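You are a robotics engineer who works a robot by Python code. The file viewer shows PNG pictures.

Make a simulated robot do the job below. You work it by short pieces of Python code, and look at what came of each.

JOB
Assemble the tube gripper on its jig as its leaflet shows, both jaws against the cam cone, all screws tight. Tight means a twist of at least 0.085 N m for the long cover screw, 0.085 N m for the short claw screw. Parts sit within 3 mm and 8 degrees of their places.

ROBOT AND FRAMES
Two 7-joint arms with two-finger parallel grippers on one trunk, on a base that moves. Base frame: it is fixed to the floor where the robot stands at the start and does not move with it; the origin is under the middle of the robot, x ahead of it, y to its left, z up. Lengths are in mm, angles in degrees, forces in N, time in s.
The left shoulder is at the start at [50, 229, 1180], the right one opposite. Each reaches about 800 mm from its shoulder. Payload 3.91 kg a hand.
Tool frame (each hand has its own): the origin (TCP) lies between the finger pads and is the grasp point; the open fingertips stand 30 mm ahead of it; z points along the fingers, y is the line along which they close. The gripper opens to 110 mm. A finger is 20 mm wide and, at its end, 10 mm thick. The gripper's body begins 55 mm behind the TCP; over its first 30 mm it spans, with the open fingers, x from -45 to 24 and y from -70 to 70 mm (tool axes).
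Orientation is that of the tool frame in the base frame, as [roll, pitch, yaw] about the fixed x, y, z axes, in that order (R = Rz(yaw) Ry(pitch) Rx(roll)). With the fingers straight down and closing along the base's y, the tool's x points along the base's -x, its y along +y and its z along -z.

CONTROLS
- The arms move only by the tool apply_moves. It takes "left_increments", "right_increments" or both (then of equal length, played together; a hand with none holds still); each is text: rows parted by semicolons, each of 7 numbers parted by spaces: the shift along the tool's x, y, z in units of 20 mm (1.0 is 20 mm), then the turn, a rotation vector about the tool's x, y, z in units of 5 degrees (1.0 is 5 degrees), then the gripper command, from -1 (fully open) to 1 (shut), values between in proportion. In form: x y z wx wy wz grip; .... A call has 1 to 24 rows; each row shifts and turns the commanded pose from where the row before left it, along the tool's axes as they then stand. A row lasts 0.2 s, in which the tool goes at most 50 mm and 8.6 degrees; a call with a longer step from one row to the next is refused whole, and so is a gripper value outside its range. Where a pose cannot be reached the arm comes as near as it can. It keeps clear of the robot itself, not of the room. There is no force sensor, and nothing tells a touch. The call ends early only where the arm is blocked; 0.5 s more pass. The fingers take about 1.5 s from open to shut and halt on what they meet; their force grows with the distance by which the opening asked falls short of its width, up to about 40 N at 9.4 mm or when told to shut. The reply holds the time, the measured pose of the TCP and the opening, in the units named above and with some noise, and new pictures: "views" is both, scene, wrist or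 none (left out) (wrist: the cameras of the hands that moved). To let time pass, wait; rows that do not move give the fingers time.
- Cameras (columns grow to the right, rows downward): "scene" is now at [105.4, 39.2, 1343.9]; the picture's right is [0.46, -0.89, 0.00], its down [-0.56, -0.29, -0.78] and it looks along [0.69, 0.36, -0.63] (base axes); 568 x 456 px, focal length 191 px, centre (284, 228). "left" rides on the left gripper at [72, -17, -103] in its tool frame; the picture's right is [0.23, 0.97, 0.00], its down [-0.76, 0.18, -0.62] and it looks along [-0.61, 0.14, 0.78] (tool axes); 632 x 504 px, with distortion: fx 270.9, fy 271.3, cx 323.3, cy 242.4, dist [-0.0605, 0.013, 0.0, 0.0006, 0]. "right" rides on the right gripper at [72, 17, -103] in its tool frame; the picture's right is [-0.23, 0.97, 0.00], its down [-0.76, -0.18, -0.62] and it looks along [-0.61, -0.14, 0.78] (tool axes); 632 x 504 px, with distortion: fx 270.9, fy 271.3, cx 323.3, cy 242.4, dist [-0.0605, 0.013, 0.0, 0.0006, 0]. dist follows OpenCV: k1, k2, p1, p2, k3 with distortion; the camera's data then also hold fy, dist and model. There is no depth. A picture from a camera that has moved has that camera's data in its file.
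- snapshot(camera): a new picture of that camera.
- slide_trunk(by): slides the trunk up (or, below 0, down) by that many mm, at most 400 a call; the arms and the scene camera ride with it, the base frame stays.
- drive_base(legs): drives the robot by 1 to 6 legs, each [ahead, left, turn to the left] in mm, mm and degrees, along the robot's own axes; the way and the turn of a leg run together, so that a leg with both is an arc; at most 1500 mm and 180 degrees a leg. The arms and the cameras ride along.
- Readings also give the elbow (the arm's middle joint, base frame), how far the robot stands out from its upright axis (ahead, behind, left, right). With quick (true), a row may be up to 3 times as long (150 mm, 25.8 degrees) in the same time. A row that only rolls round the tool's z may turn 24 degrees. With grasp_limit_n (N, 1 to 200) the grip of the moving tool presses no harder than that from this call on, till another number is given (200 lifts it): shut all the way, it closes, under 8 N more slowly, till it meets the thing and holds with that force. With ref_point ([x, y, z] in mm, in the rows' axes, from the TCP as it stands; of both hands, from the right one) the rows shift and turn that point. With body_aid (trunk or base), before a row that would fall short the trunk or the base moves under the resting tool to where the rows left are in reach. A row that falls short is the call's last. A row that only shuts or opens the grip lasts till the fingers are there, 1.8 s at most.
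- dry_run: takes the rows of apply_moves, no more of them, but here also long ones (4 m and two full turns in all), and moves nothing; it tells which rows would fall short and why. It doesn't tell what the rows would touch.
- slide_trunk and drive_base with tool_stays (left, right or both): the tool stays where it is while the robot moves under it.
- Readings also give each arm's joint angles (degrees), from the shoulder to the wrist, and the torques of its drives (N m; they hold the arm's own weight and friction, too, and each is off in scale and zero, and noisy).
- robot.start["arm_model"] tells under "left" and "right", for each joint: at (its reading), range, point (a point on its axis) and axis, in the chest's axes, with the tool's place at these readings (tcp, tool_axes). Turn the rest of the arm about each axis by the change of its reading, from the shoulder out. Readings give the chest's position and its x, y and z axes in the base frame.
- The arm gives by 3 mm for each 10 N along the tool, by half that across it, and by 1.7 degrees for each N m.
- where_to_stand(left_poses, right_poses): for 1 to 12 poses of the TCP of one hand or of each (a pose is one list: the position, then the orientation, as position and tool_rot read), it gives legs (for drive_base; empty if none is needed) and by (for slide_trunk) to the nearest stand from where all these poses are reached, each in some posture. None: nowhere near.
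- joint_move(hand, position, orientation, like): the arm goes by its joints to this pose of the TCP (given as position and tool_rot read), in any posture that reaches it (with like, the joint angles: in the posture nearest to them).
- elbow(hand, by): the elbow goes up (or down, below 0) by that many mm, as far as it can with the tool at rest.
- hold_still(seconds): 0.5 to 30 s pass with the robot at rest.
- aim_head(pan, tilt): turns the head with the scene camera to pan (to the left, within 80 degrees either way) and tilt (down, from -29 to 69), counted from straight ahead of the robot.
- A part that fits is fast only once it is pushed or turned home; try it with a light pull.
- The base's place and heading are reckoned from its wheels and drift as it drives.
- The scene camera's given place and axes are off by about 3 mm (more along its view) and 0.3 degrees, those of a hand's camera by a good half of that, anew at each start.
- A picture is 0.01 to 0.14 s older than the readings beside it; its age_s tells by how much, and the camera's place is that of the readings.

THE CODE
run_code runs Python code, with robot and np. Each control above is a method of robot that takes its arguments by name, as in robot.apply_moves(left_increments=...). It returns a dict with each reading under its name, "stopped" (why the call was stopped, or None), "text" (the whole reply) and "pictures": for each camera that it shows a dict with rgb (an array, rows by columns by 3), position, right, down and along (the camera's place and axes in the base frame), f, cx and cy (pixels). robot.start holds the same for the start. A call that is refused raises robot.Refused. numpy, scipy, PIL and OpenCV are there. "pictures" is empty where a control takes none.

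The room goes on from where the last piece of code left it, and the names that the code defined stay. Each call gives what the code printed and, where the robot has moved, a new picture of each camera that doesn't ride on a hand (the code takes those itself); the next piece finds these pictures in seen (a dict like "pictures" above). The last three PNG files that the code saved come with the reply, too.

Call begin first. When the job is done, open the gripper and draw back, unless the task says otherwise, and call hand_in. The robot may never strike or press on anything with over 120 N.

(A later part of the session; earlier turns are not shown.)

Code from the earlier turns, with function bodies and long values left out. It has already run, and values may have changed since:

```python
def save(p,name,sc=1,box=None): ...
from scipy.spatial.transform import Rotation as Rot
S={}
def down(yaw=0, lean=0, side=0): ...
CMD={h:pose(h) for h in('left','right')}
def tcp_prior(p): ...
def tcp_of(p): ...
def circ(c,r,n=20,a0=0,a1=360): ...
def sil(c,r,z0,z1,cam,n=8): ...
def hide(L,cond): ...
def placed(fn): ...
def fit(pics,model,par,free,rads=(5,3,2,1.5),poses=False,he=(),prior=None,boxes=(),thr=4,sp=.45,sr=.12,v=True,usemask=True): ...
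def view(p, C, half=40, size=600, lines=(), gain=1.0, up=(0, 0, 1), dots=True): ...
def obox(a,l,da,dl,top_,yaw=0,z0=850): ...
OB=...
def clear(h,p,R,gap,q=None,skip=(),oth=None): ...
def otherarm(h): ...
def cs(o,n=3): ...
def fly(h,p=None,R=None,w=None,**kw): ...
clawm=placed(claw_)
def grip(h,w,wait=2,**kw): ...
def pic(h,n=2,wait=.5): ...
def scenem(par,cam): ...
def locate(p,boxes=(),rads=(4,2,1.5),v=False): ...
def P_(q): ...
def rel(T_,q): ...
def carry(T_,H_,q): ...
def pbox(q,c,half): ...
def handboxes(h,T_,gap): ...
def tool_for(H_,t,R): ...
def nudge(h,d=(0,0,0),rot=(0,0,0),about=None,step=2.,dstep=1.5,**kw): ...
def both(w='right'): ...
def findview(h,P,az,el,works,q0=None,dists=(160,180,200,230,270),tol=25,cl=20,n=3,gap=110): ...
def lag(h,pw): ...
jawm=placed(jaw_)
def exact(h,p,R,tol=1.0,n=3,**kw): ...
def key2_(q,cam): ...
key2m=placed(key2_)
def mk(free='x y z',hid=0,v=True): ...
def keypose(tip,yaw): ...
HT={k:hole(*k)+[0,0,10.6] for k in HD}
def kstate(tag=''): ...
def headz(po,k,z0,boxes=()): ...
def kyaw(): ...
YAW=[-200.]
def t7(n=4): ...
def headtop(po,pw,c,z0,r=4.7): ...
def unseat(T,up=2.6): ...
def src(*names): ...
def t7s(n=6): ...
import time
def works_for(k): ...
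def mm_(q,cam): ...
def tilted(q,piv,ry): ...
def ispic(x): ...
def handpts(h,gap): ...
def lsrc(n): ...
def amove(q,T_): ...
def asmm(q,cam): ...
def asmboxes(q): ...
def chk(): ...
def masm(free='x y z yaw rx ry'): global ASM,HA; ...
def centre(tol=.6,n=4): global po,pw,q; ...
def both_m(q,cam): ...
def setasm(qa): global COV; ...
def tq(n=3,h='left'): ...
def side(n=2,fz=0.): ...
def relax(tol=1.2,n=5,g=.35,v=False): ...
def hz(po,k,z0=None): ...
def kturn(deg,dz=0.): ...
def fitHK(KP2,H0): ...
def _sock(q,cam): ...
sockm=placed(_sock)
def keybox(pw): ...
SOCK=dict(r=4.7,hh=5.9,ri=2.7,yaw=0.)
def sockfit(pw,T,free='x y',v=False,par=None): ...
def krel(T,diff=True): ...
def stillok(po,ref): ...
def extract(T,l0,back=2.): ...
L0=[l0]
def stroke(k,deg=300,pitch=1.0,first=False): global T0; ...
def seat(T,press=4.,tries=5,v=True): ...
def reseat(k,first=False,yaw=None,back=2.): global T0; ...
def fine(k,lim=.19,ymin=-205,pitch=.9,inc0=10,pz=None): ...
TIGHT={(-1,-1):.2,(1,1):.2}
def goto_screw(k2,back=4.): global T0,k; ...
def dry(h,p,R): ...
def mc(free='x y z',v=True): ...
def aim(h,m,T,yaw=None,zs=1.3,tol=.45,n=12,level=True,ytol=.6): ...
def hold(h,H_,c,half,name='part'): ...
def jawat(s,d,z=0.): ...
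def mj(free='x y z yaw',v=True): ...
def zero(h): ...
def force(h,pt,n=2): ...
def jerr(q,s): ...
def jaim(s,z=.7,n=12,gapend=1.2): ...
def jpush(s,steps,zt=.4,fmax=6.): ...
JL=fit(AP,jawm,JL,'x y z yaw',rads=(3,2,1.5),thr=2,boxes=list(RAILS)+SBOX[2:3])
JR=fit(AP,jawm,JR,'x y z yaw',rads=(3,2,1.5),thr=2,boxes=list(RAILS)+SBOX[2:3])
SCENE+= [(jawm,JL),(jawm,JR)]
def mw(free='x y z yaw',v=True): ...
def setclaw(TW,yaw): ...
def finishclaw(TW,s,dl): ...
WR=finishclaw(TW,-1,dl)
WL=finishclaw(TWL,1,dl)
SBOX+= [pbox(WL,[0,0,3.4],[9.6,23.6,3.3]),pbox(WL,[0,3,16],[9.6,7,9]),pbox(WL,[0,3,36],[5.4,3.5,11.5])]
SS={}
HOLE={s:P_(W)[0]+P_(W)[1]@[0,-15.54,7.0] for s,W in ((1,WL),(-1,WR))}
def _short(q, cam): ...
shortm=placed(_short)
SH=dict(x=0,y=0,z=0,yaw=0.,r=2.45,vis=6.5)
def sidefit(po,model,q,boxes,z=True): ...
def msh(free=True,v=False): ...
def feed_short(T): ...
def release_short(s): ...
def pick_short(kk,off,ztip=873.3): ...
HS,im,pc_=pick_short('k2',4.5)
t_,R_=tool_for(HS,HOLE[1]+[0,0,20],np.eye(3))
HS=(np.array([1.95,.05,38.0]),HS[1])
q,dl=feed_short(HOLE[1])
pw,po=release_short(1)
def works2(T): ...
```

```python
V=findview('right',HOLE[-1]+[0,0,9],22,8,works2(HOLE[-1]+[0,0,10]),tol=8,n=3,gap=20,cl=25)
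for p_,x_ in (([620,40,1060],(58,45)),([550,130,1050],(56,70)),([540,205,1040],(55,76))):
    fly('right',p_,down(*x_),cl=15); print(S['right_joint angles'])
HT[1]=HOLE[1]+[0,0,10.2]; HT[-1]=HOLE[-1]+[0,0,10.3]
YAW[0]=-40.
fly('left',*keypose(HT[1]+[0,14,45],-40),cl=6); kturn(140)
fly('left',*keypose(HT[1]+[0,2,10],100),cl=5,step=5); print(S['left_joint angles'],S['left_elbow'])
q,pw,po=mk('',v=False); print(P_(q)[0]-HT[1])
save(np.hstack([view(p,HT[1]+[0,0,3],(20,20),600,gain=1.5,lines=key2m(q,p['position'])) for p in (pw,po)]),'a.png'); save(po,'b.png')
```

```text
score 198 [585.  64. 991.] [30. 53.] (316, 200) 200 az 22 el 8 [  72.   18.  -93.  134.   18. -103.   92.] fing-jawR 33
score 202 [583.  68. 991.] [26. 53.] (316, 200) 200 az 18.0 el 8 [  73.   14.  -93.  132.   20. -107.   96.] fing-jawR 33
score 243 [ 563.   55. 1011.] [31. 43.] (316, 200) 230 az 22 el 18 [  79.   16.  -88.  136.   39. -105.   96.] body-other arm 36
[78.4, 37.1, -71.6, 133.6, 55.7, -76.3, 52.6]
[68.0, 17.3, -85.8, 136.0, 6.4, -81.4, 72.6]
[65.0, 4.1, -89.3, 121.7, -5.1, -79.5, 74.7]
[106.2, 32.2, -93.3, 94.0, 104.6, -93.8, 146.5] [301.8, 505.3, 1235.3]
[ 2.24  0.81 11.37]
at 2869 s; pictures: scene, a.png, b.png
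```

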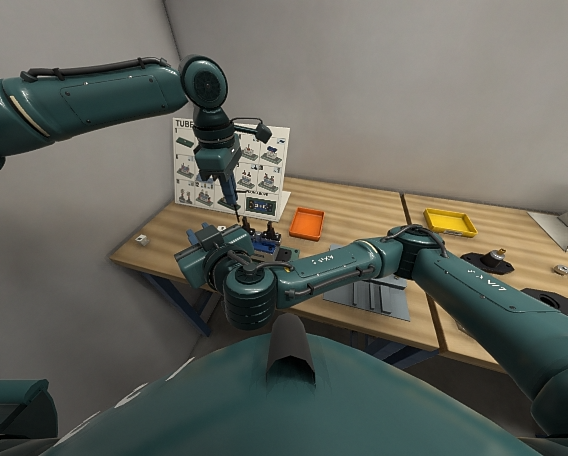

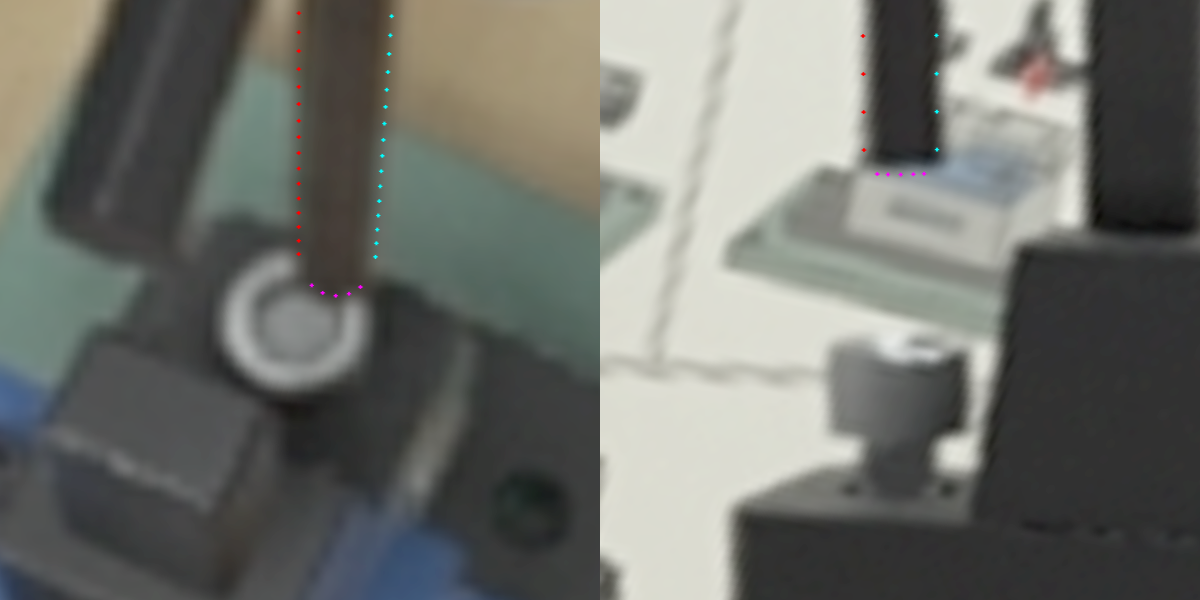

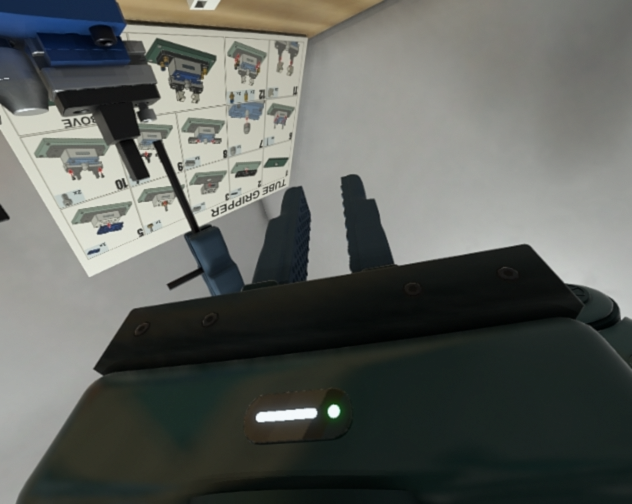

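```python
ringm=placed(lambda q,cam:[circ((0,0,-.3),q['r'],24),circ((0,0,0),q['ri'],16)])
def _sh(q,cam):
    o=np.zeros(3); a=np.degrees(np.arctan2(cam[1],cam[0]))
    return sil(o,q['r'],-1.2,-5.,cam,6)+[circ((0,0,-.3),q['r']-.2,5,a+105,a+145),circ((0,0,-.3),q['r']-.2,5,a-145,a-105),hide(circ((0,0,-5.7),q['r']-.1,4,a+45,a+70),q['low']),hide(circ((0,0,-5.7),q['r']-.1,4,a-70,a-45),q['low'])]
sheadm=placed(_sh); KB=[0.]; LAST={}
def krel2(T,diff=True):
    q,pw,po=mk('',v=False); hb=handboxes('left',tcp_of(pw),5)[:2]; tip=P_(q)[0]+[0,0,KB[0]]; H=dict(x=T[0],y=T[1],z=T[2],yaw=0.,r=4.6,ri=2.9,low=T[2]-958.8<7)
    d=T-po['position']; u=np.array([-d[1],d[0],0])/np.hypot(*d[:2])
    hq,wh=sidefit(po,sheadm,H,SBOX+[keybox(pw)]); nh=len(po['assoc'][0])
    gap=tip[2]-hq['z']
    kq,wk=sidefit(po,key2m,dict(q,z=tip[2],hid=max(0,.8-gap)+(3 if gap<1.5 else 0)),hb+SBOX,z=gap>1.5); nk=len(po['assoc'][0])
    if gap>1.5: KB[0]+=.5*wk['dz']
    s=fit([pw],ringm,dict(H,z=hq['z']-KB[0]),'x y',rads=(2.5,1.5),thr=3,boxes=SBOX+[keybox(pw)],v=False,usemask=False,prior=dict(x=1.5,y=1.5)); ns=len(pw['assoc'][0])
    e=tip-P_(s)[0]; e[2]=kq['z']-hq['z']; eu=(P_(kq)[0]-P_(hq)[0])@u
    if nh>8 and nk>12: e[:2]+=u[:2]*.6*(eu-e@u)
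    LAST.update(s=s,hq=hq,kq=kq,n=(ns,nh,nk),eu=eu,u=u,q=q)
    if ns>12: T[:2]+=.4*(P_(s)[0]-T)[:2]
    if nh>8: T[2]+=.3*wh['dz']
    return e,pw,po
for i in range(3):
    e,pw,po=krel2(HT[1]); print(e.round(2),LAST['n'],round(LAST['eu'],2),HT[1].round(2),KB)
save(np.hstack([view(pw,HT[1]+[0,0,3],(15,15),500,gain=1.5,lines=ringm(LAST['s'],pw['position'])),view(po,HT[1]+[0,0,3],(15,15),500,gain=1.5,lines=sheadm(LAST['hq'],po['position'])+key2m(LAST['kq'],po['position']))]),'a.png')
print(side(3))
```

```text
[ 2.69  0.98 11.92] (31, 29, 53) -0.46 [649.64 189.37 969.  ] [np.float64(0.21734780026110917)]
[ 2.85  1.02 11.93] (31, 29, 53) -0.44 [649.52 189.23 969.01] [np.float64(0.3475939345568172)]
[ 2.73  0.97 11.94] (31, 29, 53) -0.45 [649.51 189.14 969.02] [np.float64(0.42670966916571457)]
(array([-0.04,  0.11]), np.float64(0.013333333333333334))
at 2872 s; pictures: scene, a.png
```

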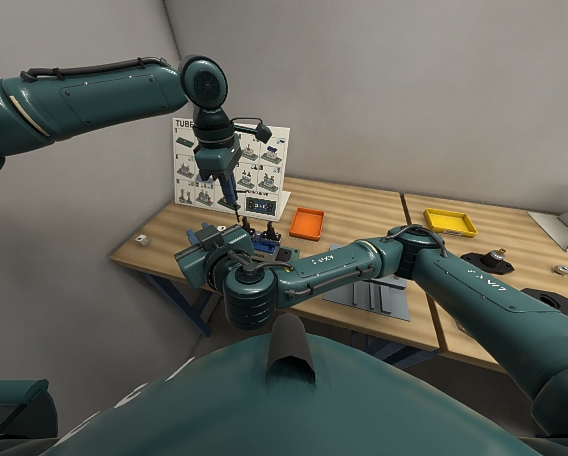

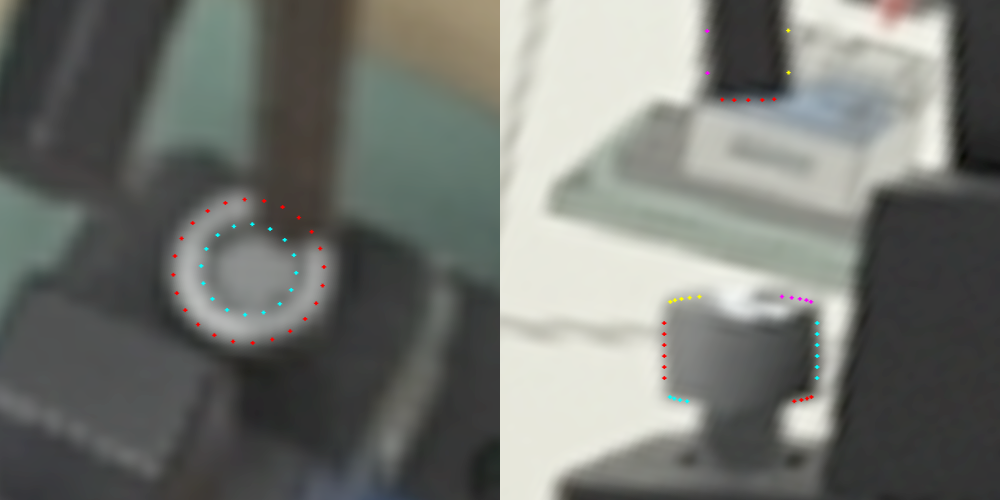

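```python
krel1=krel; krel=krel2; ZB=958.8
def stroke2(k,deg=315,pitch=.9,first=False):
    if not first: extract(HT[k],L0[0]); print('   head seen %.2f, reckoned %.2f'%(LAST['hq']['z']-ZB,HT[k][2]-ZB))
    kturn(100-YAW[0]); e,L0[0],top_=seat(HT[k],press=3.5); out=[]; ims=[]
    for d in (60,80,80,80):
        d*=deg/300
        kturn(-d,-pitch*d/360); HT[k][2]-=pitch*d/360; e,pw,po=krel(HT[k],False); F,t=side(); dl=lag('left',pw)-L0[0]
        out.append('\n  %s head %.1f lag %.1f F %.1f t7 %.2f'%(e.round(1),LAST['hq']['z']-ZB,dl,np.linalg.norm(F),t)); ims.append(view(po,np.r_[HT[k][:2],ZB+6],(12,14),280,gain=1.5))
        if t<-.06: break
        if np.linalg.norm(F)>2.5: relax()
        if dl<2: nudge('left',[0,0,dl-3.],step=1)
    print(k,HT[k].round(1),*out); return np.hstack(ims)
k=1; t0=time.time(); save(stroke2(k,first=True),'a.png'); print(time.time()-t0)
```

```text
1 [650.1 189.6 968.4] 
  [-0.1  0.1  0.1] head 10.1 lag 3.6 F 2.0 t7 0.01 
  [-0.3  0.5 -1.4] head 9.9 lag 2.1 F 1.4 t7 0.03 
  [ 0.2 -0.2 -1.1] head 10.0 lag 2.7 F 0.2 t7 0.00 
  [-0.1 -0.1 -1.4] head 9.7 lag 2.4 F 1.8 t7 -0.01
390.2970893383026
at 2898 s; pictures: scene, a.png
```

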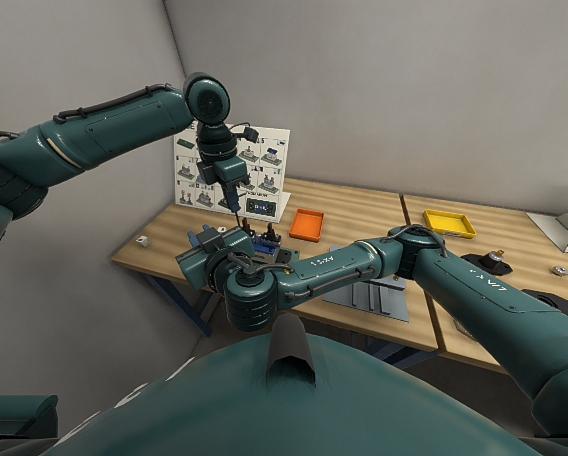

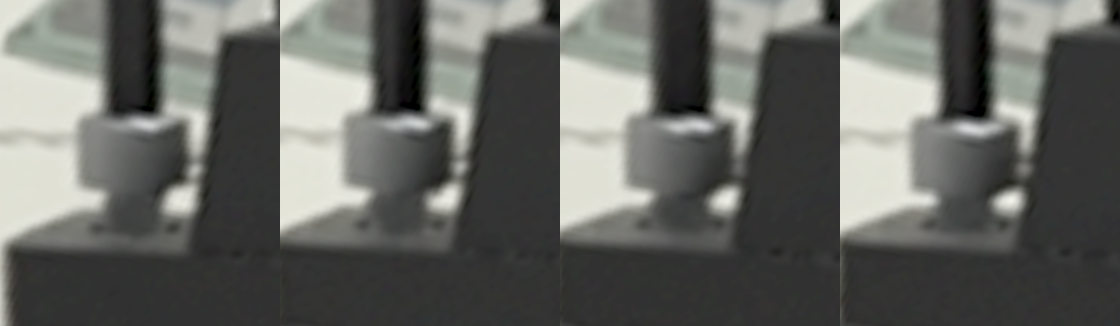

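```python
t0=time.time(); save(stroke2(k),'a.png'); print(time.time()-t0)
```

```text
head seen 9.80, reckoned 9.61
1 [649.6 190.7 967.3] 
  [ 0.1 -0.3 -1.9] head 9.7 lag 1.8 F 0.6 t7 0.00 
  [-0.3 -0.4 -2.1] head 9.4 lag 2.8 F 2.3 t7 -0.01 
  [-0.3  1.3 -2.1] head 8.7 lag 2.3 F 1.0 t7 0.01 
  [ 0.   0.6 -1.4] head 7.8 lag 2.4 F 0.6 t7 0.00
362.44820976257324
at 2931 s; pictures: scene, a.png
```

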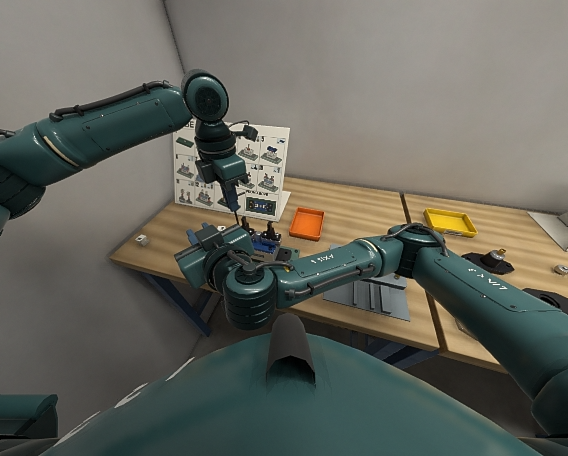

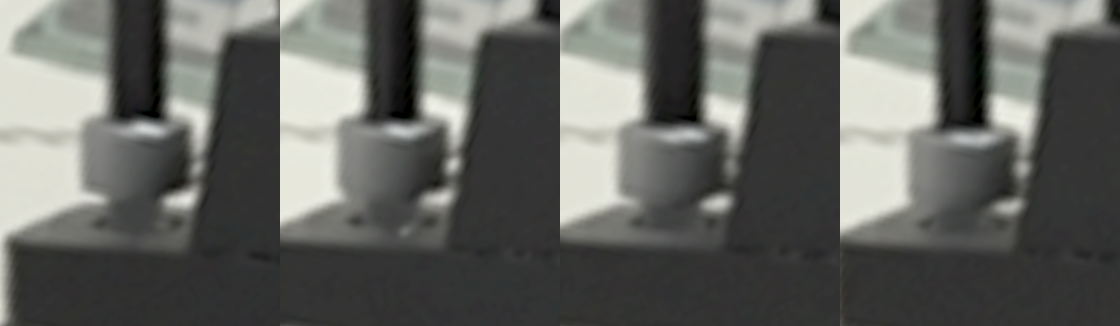

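```python
HT[1][2]=ZB+8.8
t0=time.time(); save(stroke2(k),'a.png'); print(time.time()-t0,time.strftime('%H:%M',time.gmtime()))
```

```text
head seen 7.84, reckoned 8.20
   missed [ 0.4 -0.2  1.4] [ 0.17 -0.12 -0.23] lag 2.9
   missed [ 0.3 -0.2  1.2] [ 0.08 -0.22  0.18] lag 3.5
   missed [ 0.1 -0.3  1.2] [ 0.37 -0.41  0.96] lag 4.5
   missed [0.3 0.3 1.1] [ 0.21 -0.5   0.8 ] lag 4.2
   missed [ 0.1 -0.2  1.6] [ 0.18 -0.45  0.73] lag 4.2
Traceback (most recent call last):
  File "code266", line 2, in <module>
    t0=time.time(); save(stroke2(k),'a.png'); print(time.time()-t0,time.strftime('%H:%M',time.gmtime()))
                         ~~~~~~~^^^
  File "code264", line 4, in stroke2
    kturn(100-YAW[0]); e,L0[0],top_=seat(HT[k],press=3.5); out=[]; ims=[]
                                    ~~~~^^^^^^^^^^^^^^^^^
  File "code192", line 14, in seat
    raise Exception('key not seated')
Exception: key not seated
at 2979 s; pictures: scene
```

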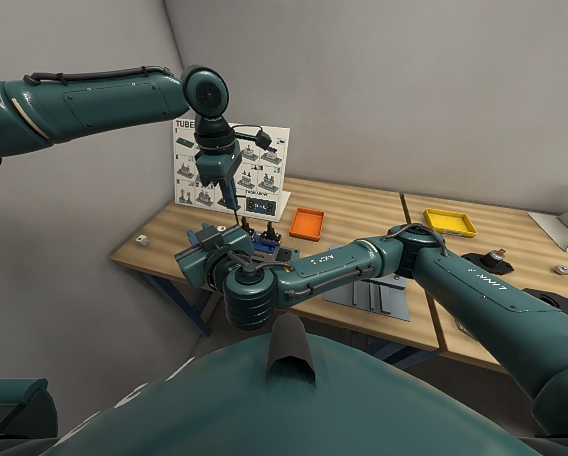

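```python
e,pw,po=krel2(HT[1]); print(e.round(2),LAST['n'],HT[1].round(2),KB)
save(np.hstack([view(pw,HT[1]+[0,0,3],(15,15),500,gain=1.5,lines=ringm(LAST['s'],pw['position'])),view(po,HT[1]+[0,0,3],(15,15),500,gain=1.5,lines=sheadm(LAST['hq'],po['position'])+key2m(LAST['kq'],po['position'])),view(po,HT[1]+[0,0,3],(15,15),500,gain=1.5,lines=clawm(WL,po['position']))]),'a.png')
```

```text
[-0.28 -0.32  4.99] (27, 26, 52) [649.42 191.85 966.3 ] [np.float64(0.9078640368945765)]
at 2980 s; pictures: scene, a.png
```

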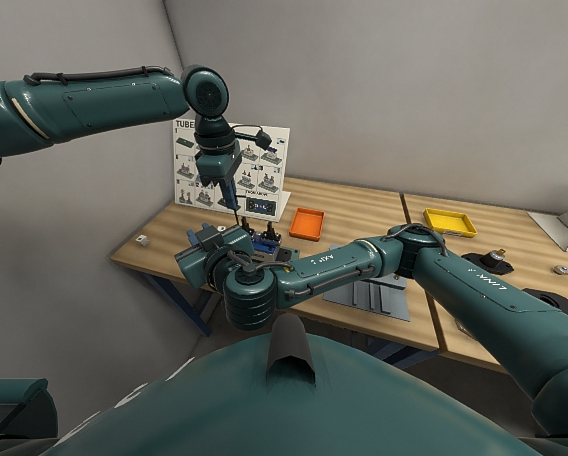

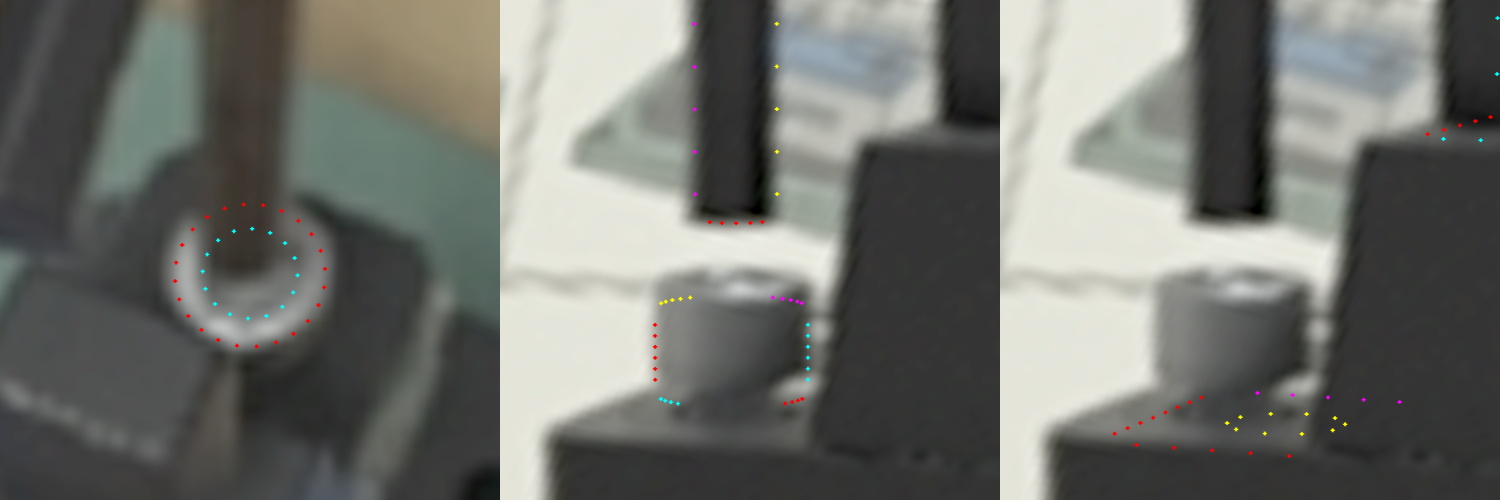

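```python
def _sh(q,cam):
    o=np.zeros(3); a=np.degrees(np.arctan2(cam[1],cam[0]))
    return sil(o,q['r'],-1.2,-4.5,cam,6)+[circ((0,0,-.15),q['r']-.3,7,a+105,a+155),circ((0,0,-.15),q['r']-.3,7,a-155,a-105)]
sheadm=placed(_sh)
def slide(s,y):   # put jaw and claw of side s so that the claw's outer hole is at l=y
    W,J_=(WL,JL) if s>0 else (WR,JR); d=y-(P_(W)[0]+P_(W)[1]@[0,-15.54,0])[1]; W['y']+=d; J_['y']+=d
    SBOX[3:]=[pbox(j,[0,0,11],[9.5,24.5,10.5]) for j in (JL,JR)]+[b for w in (WR,WL) for b in (pbox(w,[0,0,3.4],[9.6,23.6,3.3]),pbox(w,[0,3,16],[9.6,7,9]),pbox(w,[0,3,36],[5.4,3.5,11.5]))]
print([(m is jawm,m is clawm,q_ is JL or q_ is JR or q_ is WL or q_ is WR) for m,q_ in SCENE])
def krel3(T,diff=True):
    e,pw,po=krel2(T,diff); slide(1 if T[1]>138 else -1,T[1]); return e,pw,po
krel=krel3
HT[1][2]=ZB+8.8; slide(1,HT[1][1])
for i in range(3):
    e,pw,po=krel(HT[1]); print(e.round(2),LAST['n'],HT[1].round(2),KB)
save(np.hstack([view(pw,HT[1]+[0,0,3],(15,15),500,gain=1.5,lines=ringm(LAST['s'],pw['position'])),view(po,HT[1]+[0,0,3],(15,15),500,gain=1.5,lines=sheadm(LAST['hq'],po['position'])+key2m(LAST['kq'],po['position'])),view(po,HT[1]+[0,-30,-10],(55,55),500,gain=1.5,lines=scenem(0,po['position']))]),'a.png')
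```

```text
[(False, False, False), (False, False, False), (False, False, False), (False, False, False), (True, False, True), (True, False, True), (False, True, True), (False, True, True)]
[-0.47 -0.12  3.4 ] (27, 26, 52) [649.52 191.64 967.6 ] [np.float64(0.9225020800123486)]
[-0.47 -0.08  3.38] (27, 26, 52) [649.57 191.48 967.59] [np.float64(1.0094215855403992)]
[-0.47 -0.07  3.39] (27, 26, 52) [649.59 191.37 967.59] [np.float64(1.0958634184456364)]
at 2981 s; pictures: scene, a.png
```

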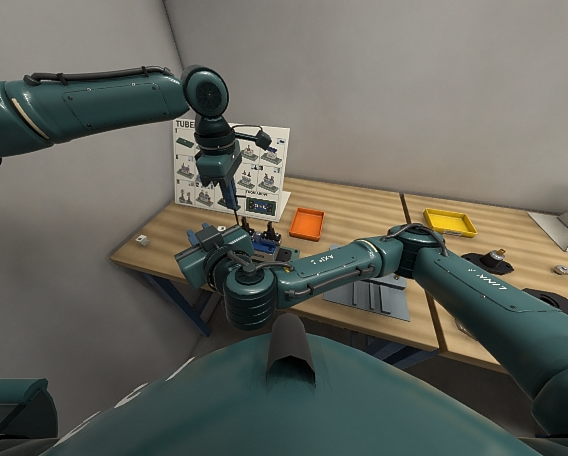

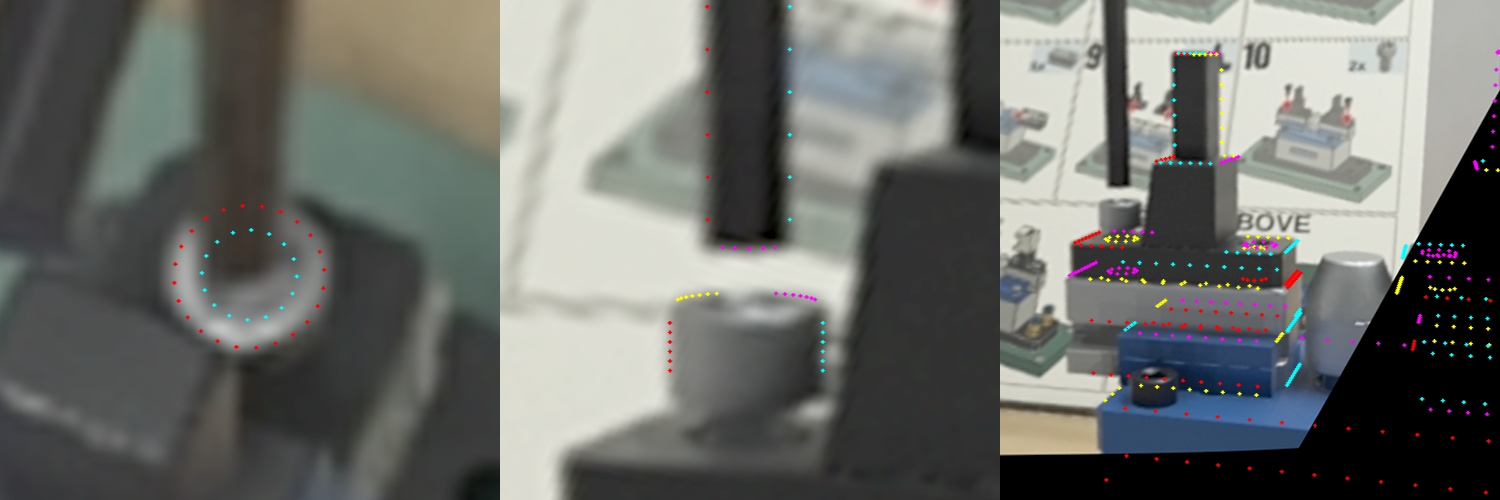

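```python
t0=time.time(); save(stroke2(k,first=True),'a.png'); print(time.time()-t0)
```

```text
1 [649.9 191.2 966.8] 
  [-0.4  0.1 -2. ] head 8.0 lag 1.5 F 0.7 t7 -0.03 
  [-0.  -0.2 -3.2] head 8.3 lag 2.3 F 0.4 t7 0.03 
  [ 0.2  0.1 -2.6] head 8.2 lag 3.0 F 1.2 t7 -0.01 
  [-0.1 -0.3 -3.5] head 8.3 lag 2.5 F 1.7 t7 0.01
361.36638617515564
at 3003 s; pictures: scene, a.png
```

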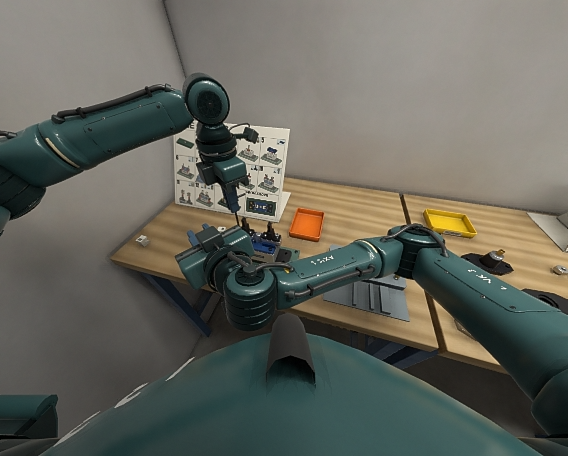

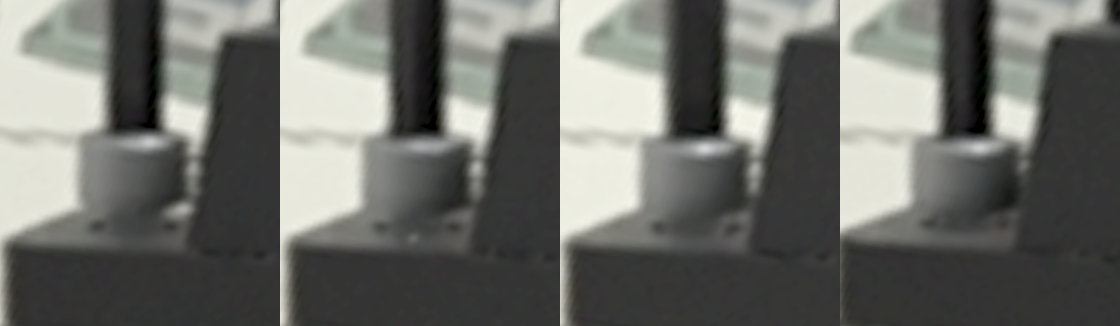

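```python
t0=time.time(); save(stroke2(k),'a.png'); print(time.time()-t0)
```

```text
head seen 8.13, reckoned 8.08
1 [649.7 190.8 965.9] 
  [-0.3 -0.5 -2. ] head 8.0 lag 1.2 F 1.1 t7 0.01 
  [-0.1 -0.2 -2.9] head 7.7 lag 2.1 F 0.8 t7 0.01 
  [ 0.5  0.2 -2. ] head 7.1 lag 2.7 F 0.4 t7 -0.01 
  [ 0.3 -0.2 -2.1] head 7.0 lag 2.6 F 0.7 t7 0.00
499.3044624328613
at 3041 s; pictures: scene, a.png
```

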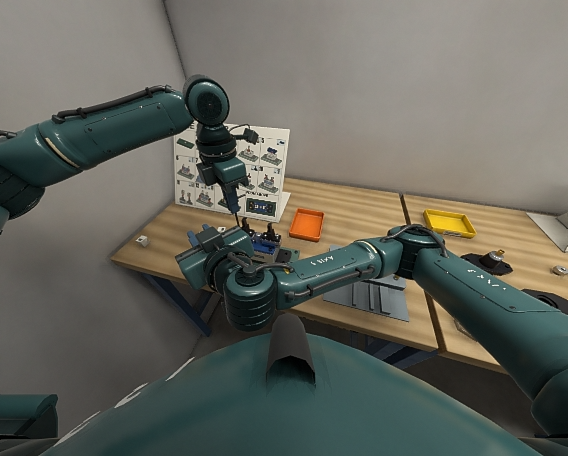

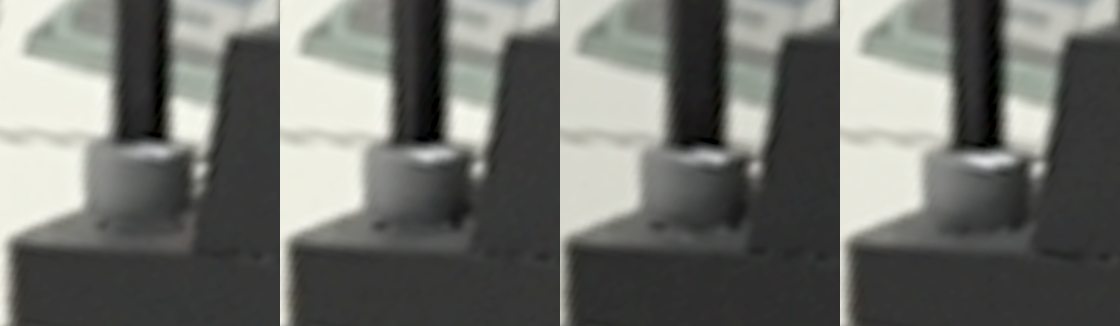

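```python
t0=time.time(); pw,po=both('left'); t1=time.time(); locate(pw); locate(po); t2=time.time(); print(t1-t0,t2-t1); a1=(tcp_of(pw)[0].copy(),tcp_of(po)[0].copy())
locate0=locate if 'locate0' not in globals() else locate0
def locate(p,boxes=(),rads=(4,2,1.5),v=False):
    L=scenem({},p['position']); fit([p],lambda q,cam:L,{},'',rads=rads,poses=True,boxes=list(boxes)+SBOX,v=False,thr=3)
    if v: t,R=tcp_of(p); t0,R0_=tcp_prior(p); print('located',p['h'],'n',len(p['assoc'][0]),'vs reading',t-t0,Rot.from_matrix(R@R0_.T).as_rotvec(degrees=True))
    return p
t2=time.time(); locate(pw); locate(po); print(time.time()-t2,tcp_of(pw)[0]-a1[0],tcp_of(po)[0]-a1[1])
t2=time.time(); side(); print(time.time()-t2)
```

```text
8.738774299621582 11.302114963531494
0.32390499114990234 [ 0.02 -0.01  0.  ] [0. 0. 0.]
6.067180633544922
at 3042 s; pictures: scene
```

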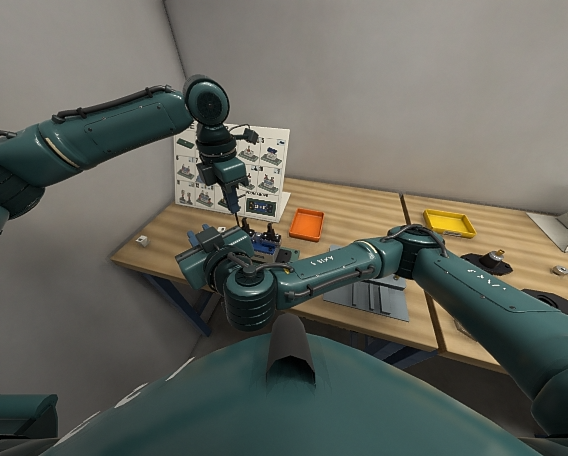

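```python
t0=time.time(); save(stroke2(k),'a.png'); print(time.time()-t0)
```

```text
head seen 7.29, reckoned 7.05
1 [649.7 191.3 964.9] 
  [-0.3  0.1 -2.7] head 6.6 lag 0.2 F 0.2 t7 0.04 
  [-0.1 -0.1 -3.4] head 6.8 lag 2.8 F 1.0 t7 -0.01 
  [ 0.3  0.9 -2.1] head 6.0 lag 3.4 F 0.3 t7 0.00 
  [-0.1  0.2 -2.6] head 6.1 lag 3.2 F 0.9 t7 -0.06
324.5659759044647
at 3085 s; pictures: scene, a.png
```

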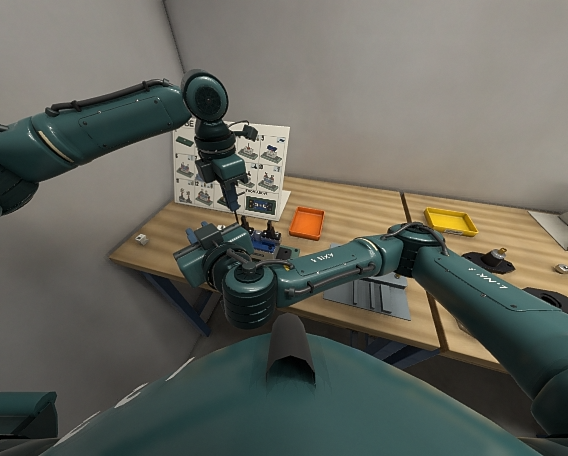

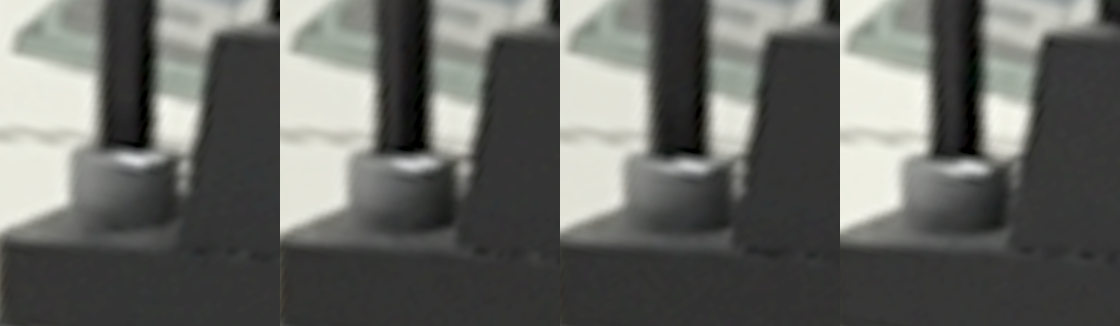

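```python
def fine2(k,lim=.19,ymin=-205,pitch=.9,inc0=8):
    log=[]; t=0; n=0; ts=[]
    while YAW[0]>ymin:
        inc=inc0 if t>-.06 else (7 if t>-.15 else 4)
        dz=pitch*inc/360*(t>-.06); kturn(-inc,-dz); x=S['left_joint torques'][6]; F,t=side(2 if t>-.06 else 4); n+=1
        log.append('%d:%.2f/%.2f'%(YAW[0],x,t)); ts.append(t)
        if np.linalg.norm(F)>3.5: relax(); log.append('(F %.1f)'%np.linalg.norm(F))
        if n in(2,8) or t<-.06 and len([1 for a in ts if a<-.06])==1:
            e,pw,po=krel(HT[k],False); dl=lag('left',pw)-L0[0]; log.append('[z %.1f lag %.1f]'%(e[2],dl))
            if dl<2.5: nudge('left',[0,0,dl-3.5],step=1)
        if t<-lim-.04 or np.mean(ts[-2:])<-lim or x<-.36: break
    e,pw,po=krel(HT[k],False); print(*log); print('end',e.round(1),'lag %.1f'%(lag('left',pw)-L0[0]),side(5),'head %.2f'%(LAST['hq']['z']-ZB)); return view(po,np.r_[HT[k][:2],ZB+6],(25,20),600,gain=1.7)
t0=time.time(); y0=YAW[0]; extract(HT[k],L0[0],2.5); kturn(y0+252-YAW[0]); e,L0[0],top_=seat(HT[k],press=3.5); print(e,YAW,time.time()-t0)
```

```text
missed [ 0.2 -0.1  0.2] [ 0.69 -2.41  0.85] lag 3.8
[-0.13 -0.42 -2.65] [37.0] 146.69978713989258
at 3112 s; pictures: scene
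```

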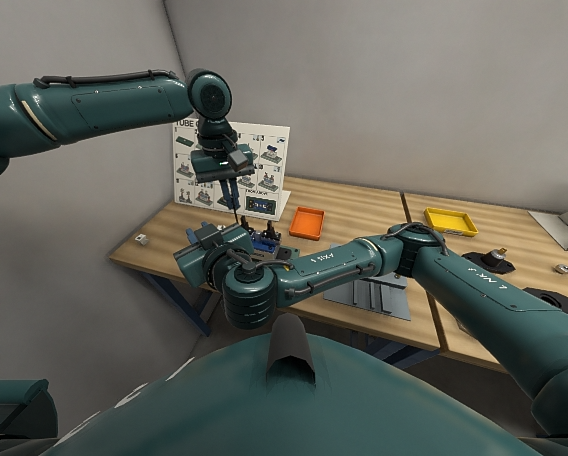

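```python
t0=time.time(); save(fine2(k,ymin=-150),'a.png'); print(time.time()-t0)
```

```text
29:-0.01/0.04 21:-0.10/-0.07 [z -3.2 lag 0.4] 14:-0.16/-0.07 7:-0.17/-0.09 0:-0.16/-0.11 -7:-0.15/-0.12 -14:-0.20/-0.15 -21:-0.21/-0.15 [z -3.2 lag 3.5] -28:-0.21/-0.17 -32:-0.22/-0.17 -36:-0.21/-0.17 -40:-0.21/-0.20 -44:-0.18/-0.19
end [-0.5  2.2 -4.1] lag 3.2 (array([0.68, 0.61]), np.float64(-0.184)) head 7.14
258.19011759757996
at 3137 s; pictures: scene, a.png
```

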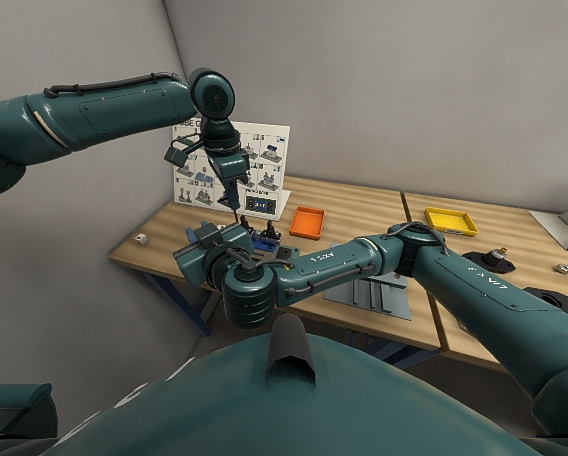

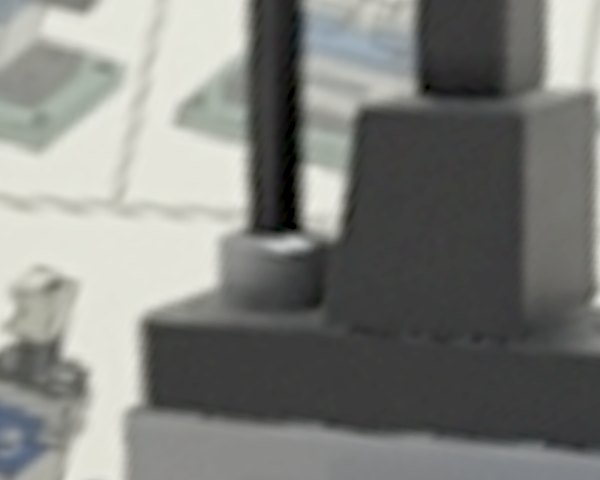

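```python
t0=time.time(); TIGHT[1]=.19
kturn(4.)
for i in range(6):
    nudge('left',[0,-1.3,0],step=1); F,t=side(2); print(F.round(1),round(t,2),end=' ')
    if F[1]>3: break
HT[1][1]=189.3; slide(1,189.3); HT[1][2]=ZB+6.
extract(HT[1],L0[0],0.5); print(HT[1]); nudge('left',[0,3,12],step=3); nudge('left',[0,3,30],step=6)
k=-1; kturn(100-YAW[0])
for p_,x_ in (([548,130,1030],(45,66)),([575,68,995],(28,53))):
    fly('right',p_,down(*x_),cl=15); print(S['right_joint angles'])
fly('left',*keypose(np.r_[HT[-1][:2],1018]+[0,-4,0],100),cl=8,step=10); fly('left',*keypose(HT[-1]+[0,-2,10],100),cl=5,step=5); print(S['left_joint angles'],S['left_elbow'])
for y in (40,-20,-80,-140,-215):
    p_,R_=keypose(HT[k]+[0,0,-10],y); c=[x for x in clear('left',p_,R_,5,np.array(S['left_joint angles']),(),otherarm('left')) if x[1]!='key']; print(y,cs(c[:1]),end='; ')
for i in range(3):
    e,pw,po=krel(HT[k]); print(e.round(2),LAST['n'],HT[k].round(2),KB)
save(np.hstack([view(pw,HT[k]+[0,0,3],(15,15),500,gain=1.5,lines=ringm(LAST['s'],pw['position'])),view(po,HT[k]+[0,0,3],(15,15),500,gain=1.5,lines=sheadm(LAST['hq'],po['position'])+key2m(LAST['kq'],po['position'])),view(po,HT[k]+[0,30,-10],(65,55),600,gain=1.5,lines=scenem(0,po['position']))[:500]]),'a.png'); print(time.time()-t0)
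```

```text
[0.9 1.8] -0.02 [0.6 3.1] -0.02 [650.53 191.31 964.7 ]
[63.8, 9.1, -85.3, 132.6, 3.6, -96.8, 74.2]
Traceback (most recent call last):
  File "code275", line 10, in <module>
    fly('right',p_,down(*x_),cl=15); print(S['right_joint angles'])
    ~~~^^^^^^^^^^^^^^^^^^^^^^^^^^^^
  File "code51", line 59, in fly
    go(h,p,R,w,**kw); e,a=perr(h)
    ~~^^^^^^^^^^^^^^
  File "code51", line 50, in go
    if (m<np.minimum(marg,m0-1)).any(): raise Exception('near joint limit: %s'%np.round(jp[int(m.min(1).argmin())][0]))
                                        ^^^^^^^^^^^^^^^^^^^^^^^^^^^^^^^^^^^^^^^^^^^^^^^^^^^^^^^^^^^^^^^^^^^^^^^^^^^^^^^
Exception: near joint limit: [  59.   13.  -80.  134.   11. -113.   79.]
at 3157 s; pictures: scene
```

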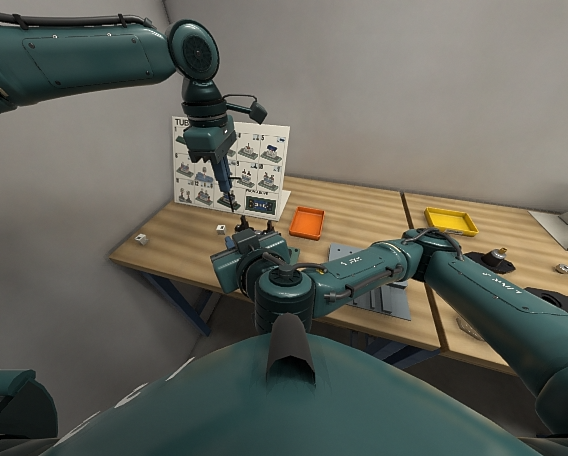

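```python
t0=time.time()
fly('right',[578,76,995],down(38,53),cl=15); print(S['right_joint angles'])
fly('left',*keypose(np.r_[HT[-1][:2],1018]+[0,-4,0],100),cl=8,step=10); fly('left',*keypose(HT[-1]+[0,-2,10],100),cl=5,step=5); print(S['left_joint angles'],S['left_elbow'])
for y in (40,-20,-80,-140,-215):
    p_,R_=keypose(HT[k]+[0,0,-10],y); c=[x for x in clear('left',p_,R_,5,np.array(S['left_joint angles']),(),otherarm('left')) if x[1]!='key']; print(y,cs(c[:1]),end='; ')
for i in range(3):
    e,pw,po=krel(HT[k]); print(e.round(2),LAST['n'],HT[k].round(2),KB)
save(np.hstack([view(pw,HT[k]+[0,0,3],(15,15),500,gain=1.5,lines=ringm(LAST['s'],pw['position'])),view(po,HT[k]+[0,0,3],(15,15),500,gain=1.5,lines=sheadm(LAST['hq'],po['position'])+key2m(LAST['kq'],po['position'])),view(po,HT[k]+[0,30,-10],(65,55),600,gain=1.5,lines=scenem(0,po['position']))[:500]]),'a.png'); print(time.time()-t0)
```

```text
[60.4, 17.9, -79.8, 135.0, 15.6, -100.3, 73.2]
Traceback (most recent call last):
  File "code276", line 3, in <module>
    fly('left',*keypose(np.r_[HT[-1][:2],1018]+[0,-4,0],100),cl=8,step=10); fly('left',*keypose(HT[-1]+[0,-2,10],100),cl=5,step=5); print(S['left_joint angles'],S['left_elbow'])
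    ~~~^^^^^^^^^^^^^^^^^^^^^^^^^^^^^^^^^^^^^^^^^^^^^^^^^^^^^^^^^^^^^^^^^^^
  File "code51", line 59, in fly
    go(h,p,R,w,**kw); e,a=perr(h)
    ~~^^^^^^^^^^^^^^
  File "code51", line 54, in go
    if c: raise Exception('too close at %.2f of the way: %s'%(s,cs(c)))
          ^^^^^^^^^^^^^^^^^^^^^^^^^^^^^^^^^^^^^^^^^^^^^^^^^^^^^^^^^^^^^
Exception: too close at 0.17 of the way: key-postL 7
at 3160 s; pictures: scene
```

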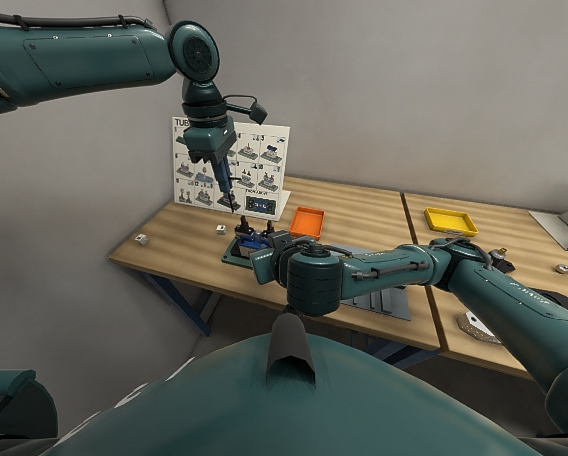

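```python
t0=time.time(); nudge('left',[0,0,16],step=6)
fly('left',*keypose(np.r_[HT[-1][:2],1020]+[0,-4,0],100),cl=8,step=10); fly('left',*keypose(HT[-1]+[0,-2,10],100),cl=5,step=5); print(S['left_joint angles'],S['left_elbow'])
for y in (40,-20,-80,-140,-215):
    p_,R_=keypose(HT[k]+[0,0,-10],y); c=[x for x in clear('left',p_,R_,5,np.array(S['left_joint angles']),(),otherarm('left')) if x[1]!='key']; print(y,cs(c[:1]),end='; ')
for i in range(3):
    e,pw,po=krel(HT[k]); print(e.round(2),LAST['n'],HT[k].round(2),KB)
save(np.hstack([view(pw,HT[k]+[0,0,3],(15,15),500,gain=1.5,lines=ringm(LAST['s'],pw['position'])),view(po,HT[k]+[0,0,3],(15,15),500,gain=1.5,lines=sheadm(LAST['hq'],po['position'])+key2m(LAST['kq'],po['position'])),view(po,HT[k]+[0,30,-10],(65,55),600,gain=1.5,lines=scenem(0,po['position']))[:500]]),'a.png'); print(time.time()-t0)
```

```text
[114.4, 16.4, -102.4, 91.2, 113.5, -84.3, 155.5] [354.5, 450.7, 1280.7]
40 fing-postR 24; -20 fing-postR 24; -80 fing-postR 24; -140 fing-postR 24; -215 fing-postR 24; [ 4.22 -3.05  8.11] (18, 0, 0) [649.26  88.51 969.1 ] [np.float64(0.6425243869119135)]
[ 4.3  -3.08  8.17] (18, 0, 0) [648.98  88.57 969.1 ] [np.float64(0.6425243869119135)]
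[ 4.26 -3.06  8.14] (18, 0, 0) [648.83  88.6  969.1 ] [np.float64(0.6425243869119135)]
21.385284185409546
at 3168 s; pictures: scene, a.png
```

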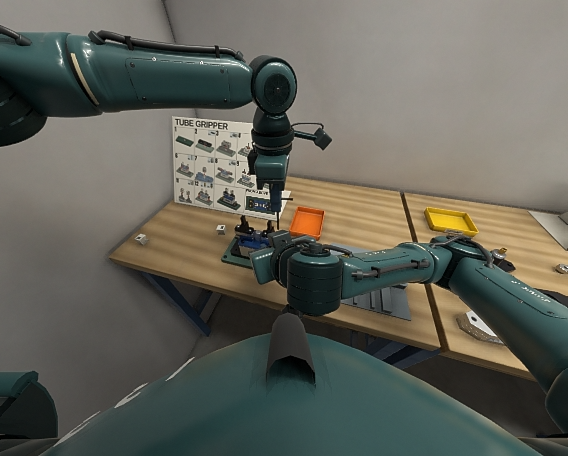

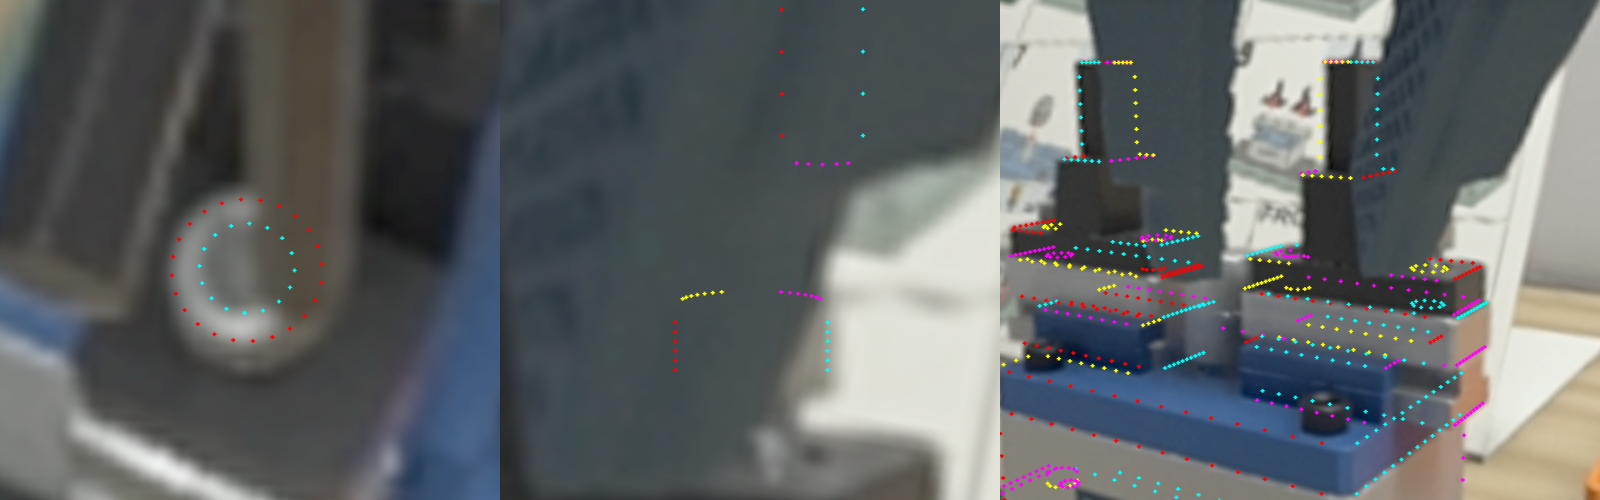

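```python
print(cs(clear('right',*CMD['right'],80,np.array(S['right_joint angles']),(),otherarm('right'))))
grip('right',80)
for y in (100,40,-20,-80,-140,-215):
    p_,R_=keypose(HT[k]+[0,0,-10],y); c=[x for x in clear('left',p_,R_,5,np.array(S['left_joint angles']),(),otherarm('left')) if x[2]=='other arm']; print(y,cs(c[:1]),end='; ')
HT[k][:2]=HOLE[-1][:2]
nudge('left',[-3,2,0])
for i in range(3):
    e,pw,po=krel(HT[k]); print(e.round(2),LAST['n'],HT[k].round(2),KB)
save(np.hstack([view(pw,HT[k]+[0,0,3],(15,15),500,gain=1.5,lines=ringm(LAST['s'],pw['position'])),view(po,HT[k]+[0,0,3],(15,15),500,gain=1.5,lines=sheadm(LAST['hq'],po['position'])+key2m(LAST['kq'],po['position'])),view(po,HT[k]+[0,30,-10],(65,55),600,gain=1.5,lines=scenem(0,po['position']))[:500]]),'a.png'); print(tcp_of(pw)[0]-CMD['left'][0],tcp_of(pw)[0]-tcp_prior(pw)[0])
```

```text
fing-scrR 31, fing-jawR 32, fing-clawR 32
100 key-other arm 34; 40 key-other arm 34; -20 key-other arm 34; -80 key-other arm 34; -140 key-other arm 35; -215 key-other arm 34; [ 1.95 -1.79  8.53] (23, 26, 33) [649.46  88.27 969.23] [np.float64(0.46310101949858606)]
[ 2.   -1.79  8.48] (24, 26, 33) [649.29  88.27 969.32] [np.float64(0.39572414431153197)]
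[ 1.94 -1.84  8.41] (23, 26, 33) [649.23  88.24 969.39] [np.float64(0.3363316613151501)]
[ 3.97 -2.07 -0.59] [ 0.65  0.24 -0.01]
at 3172 s; pictures: scene, a.png
```

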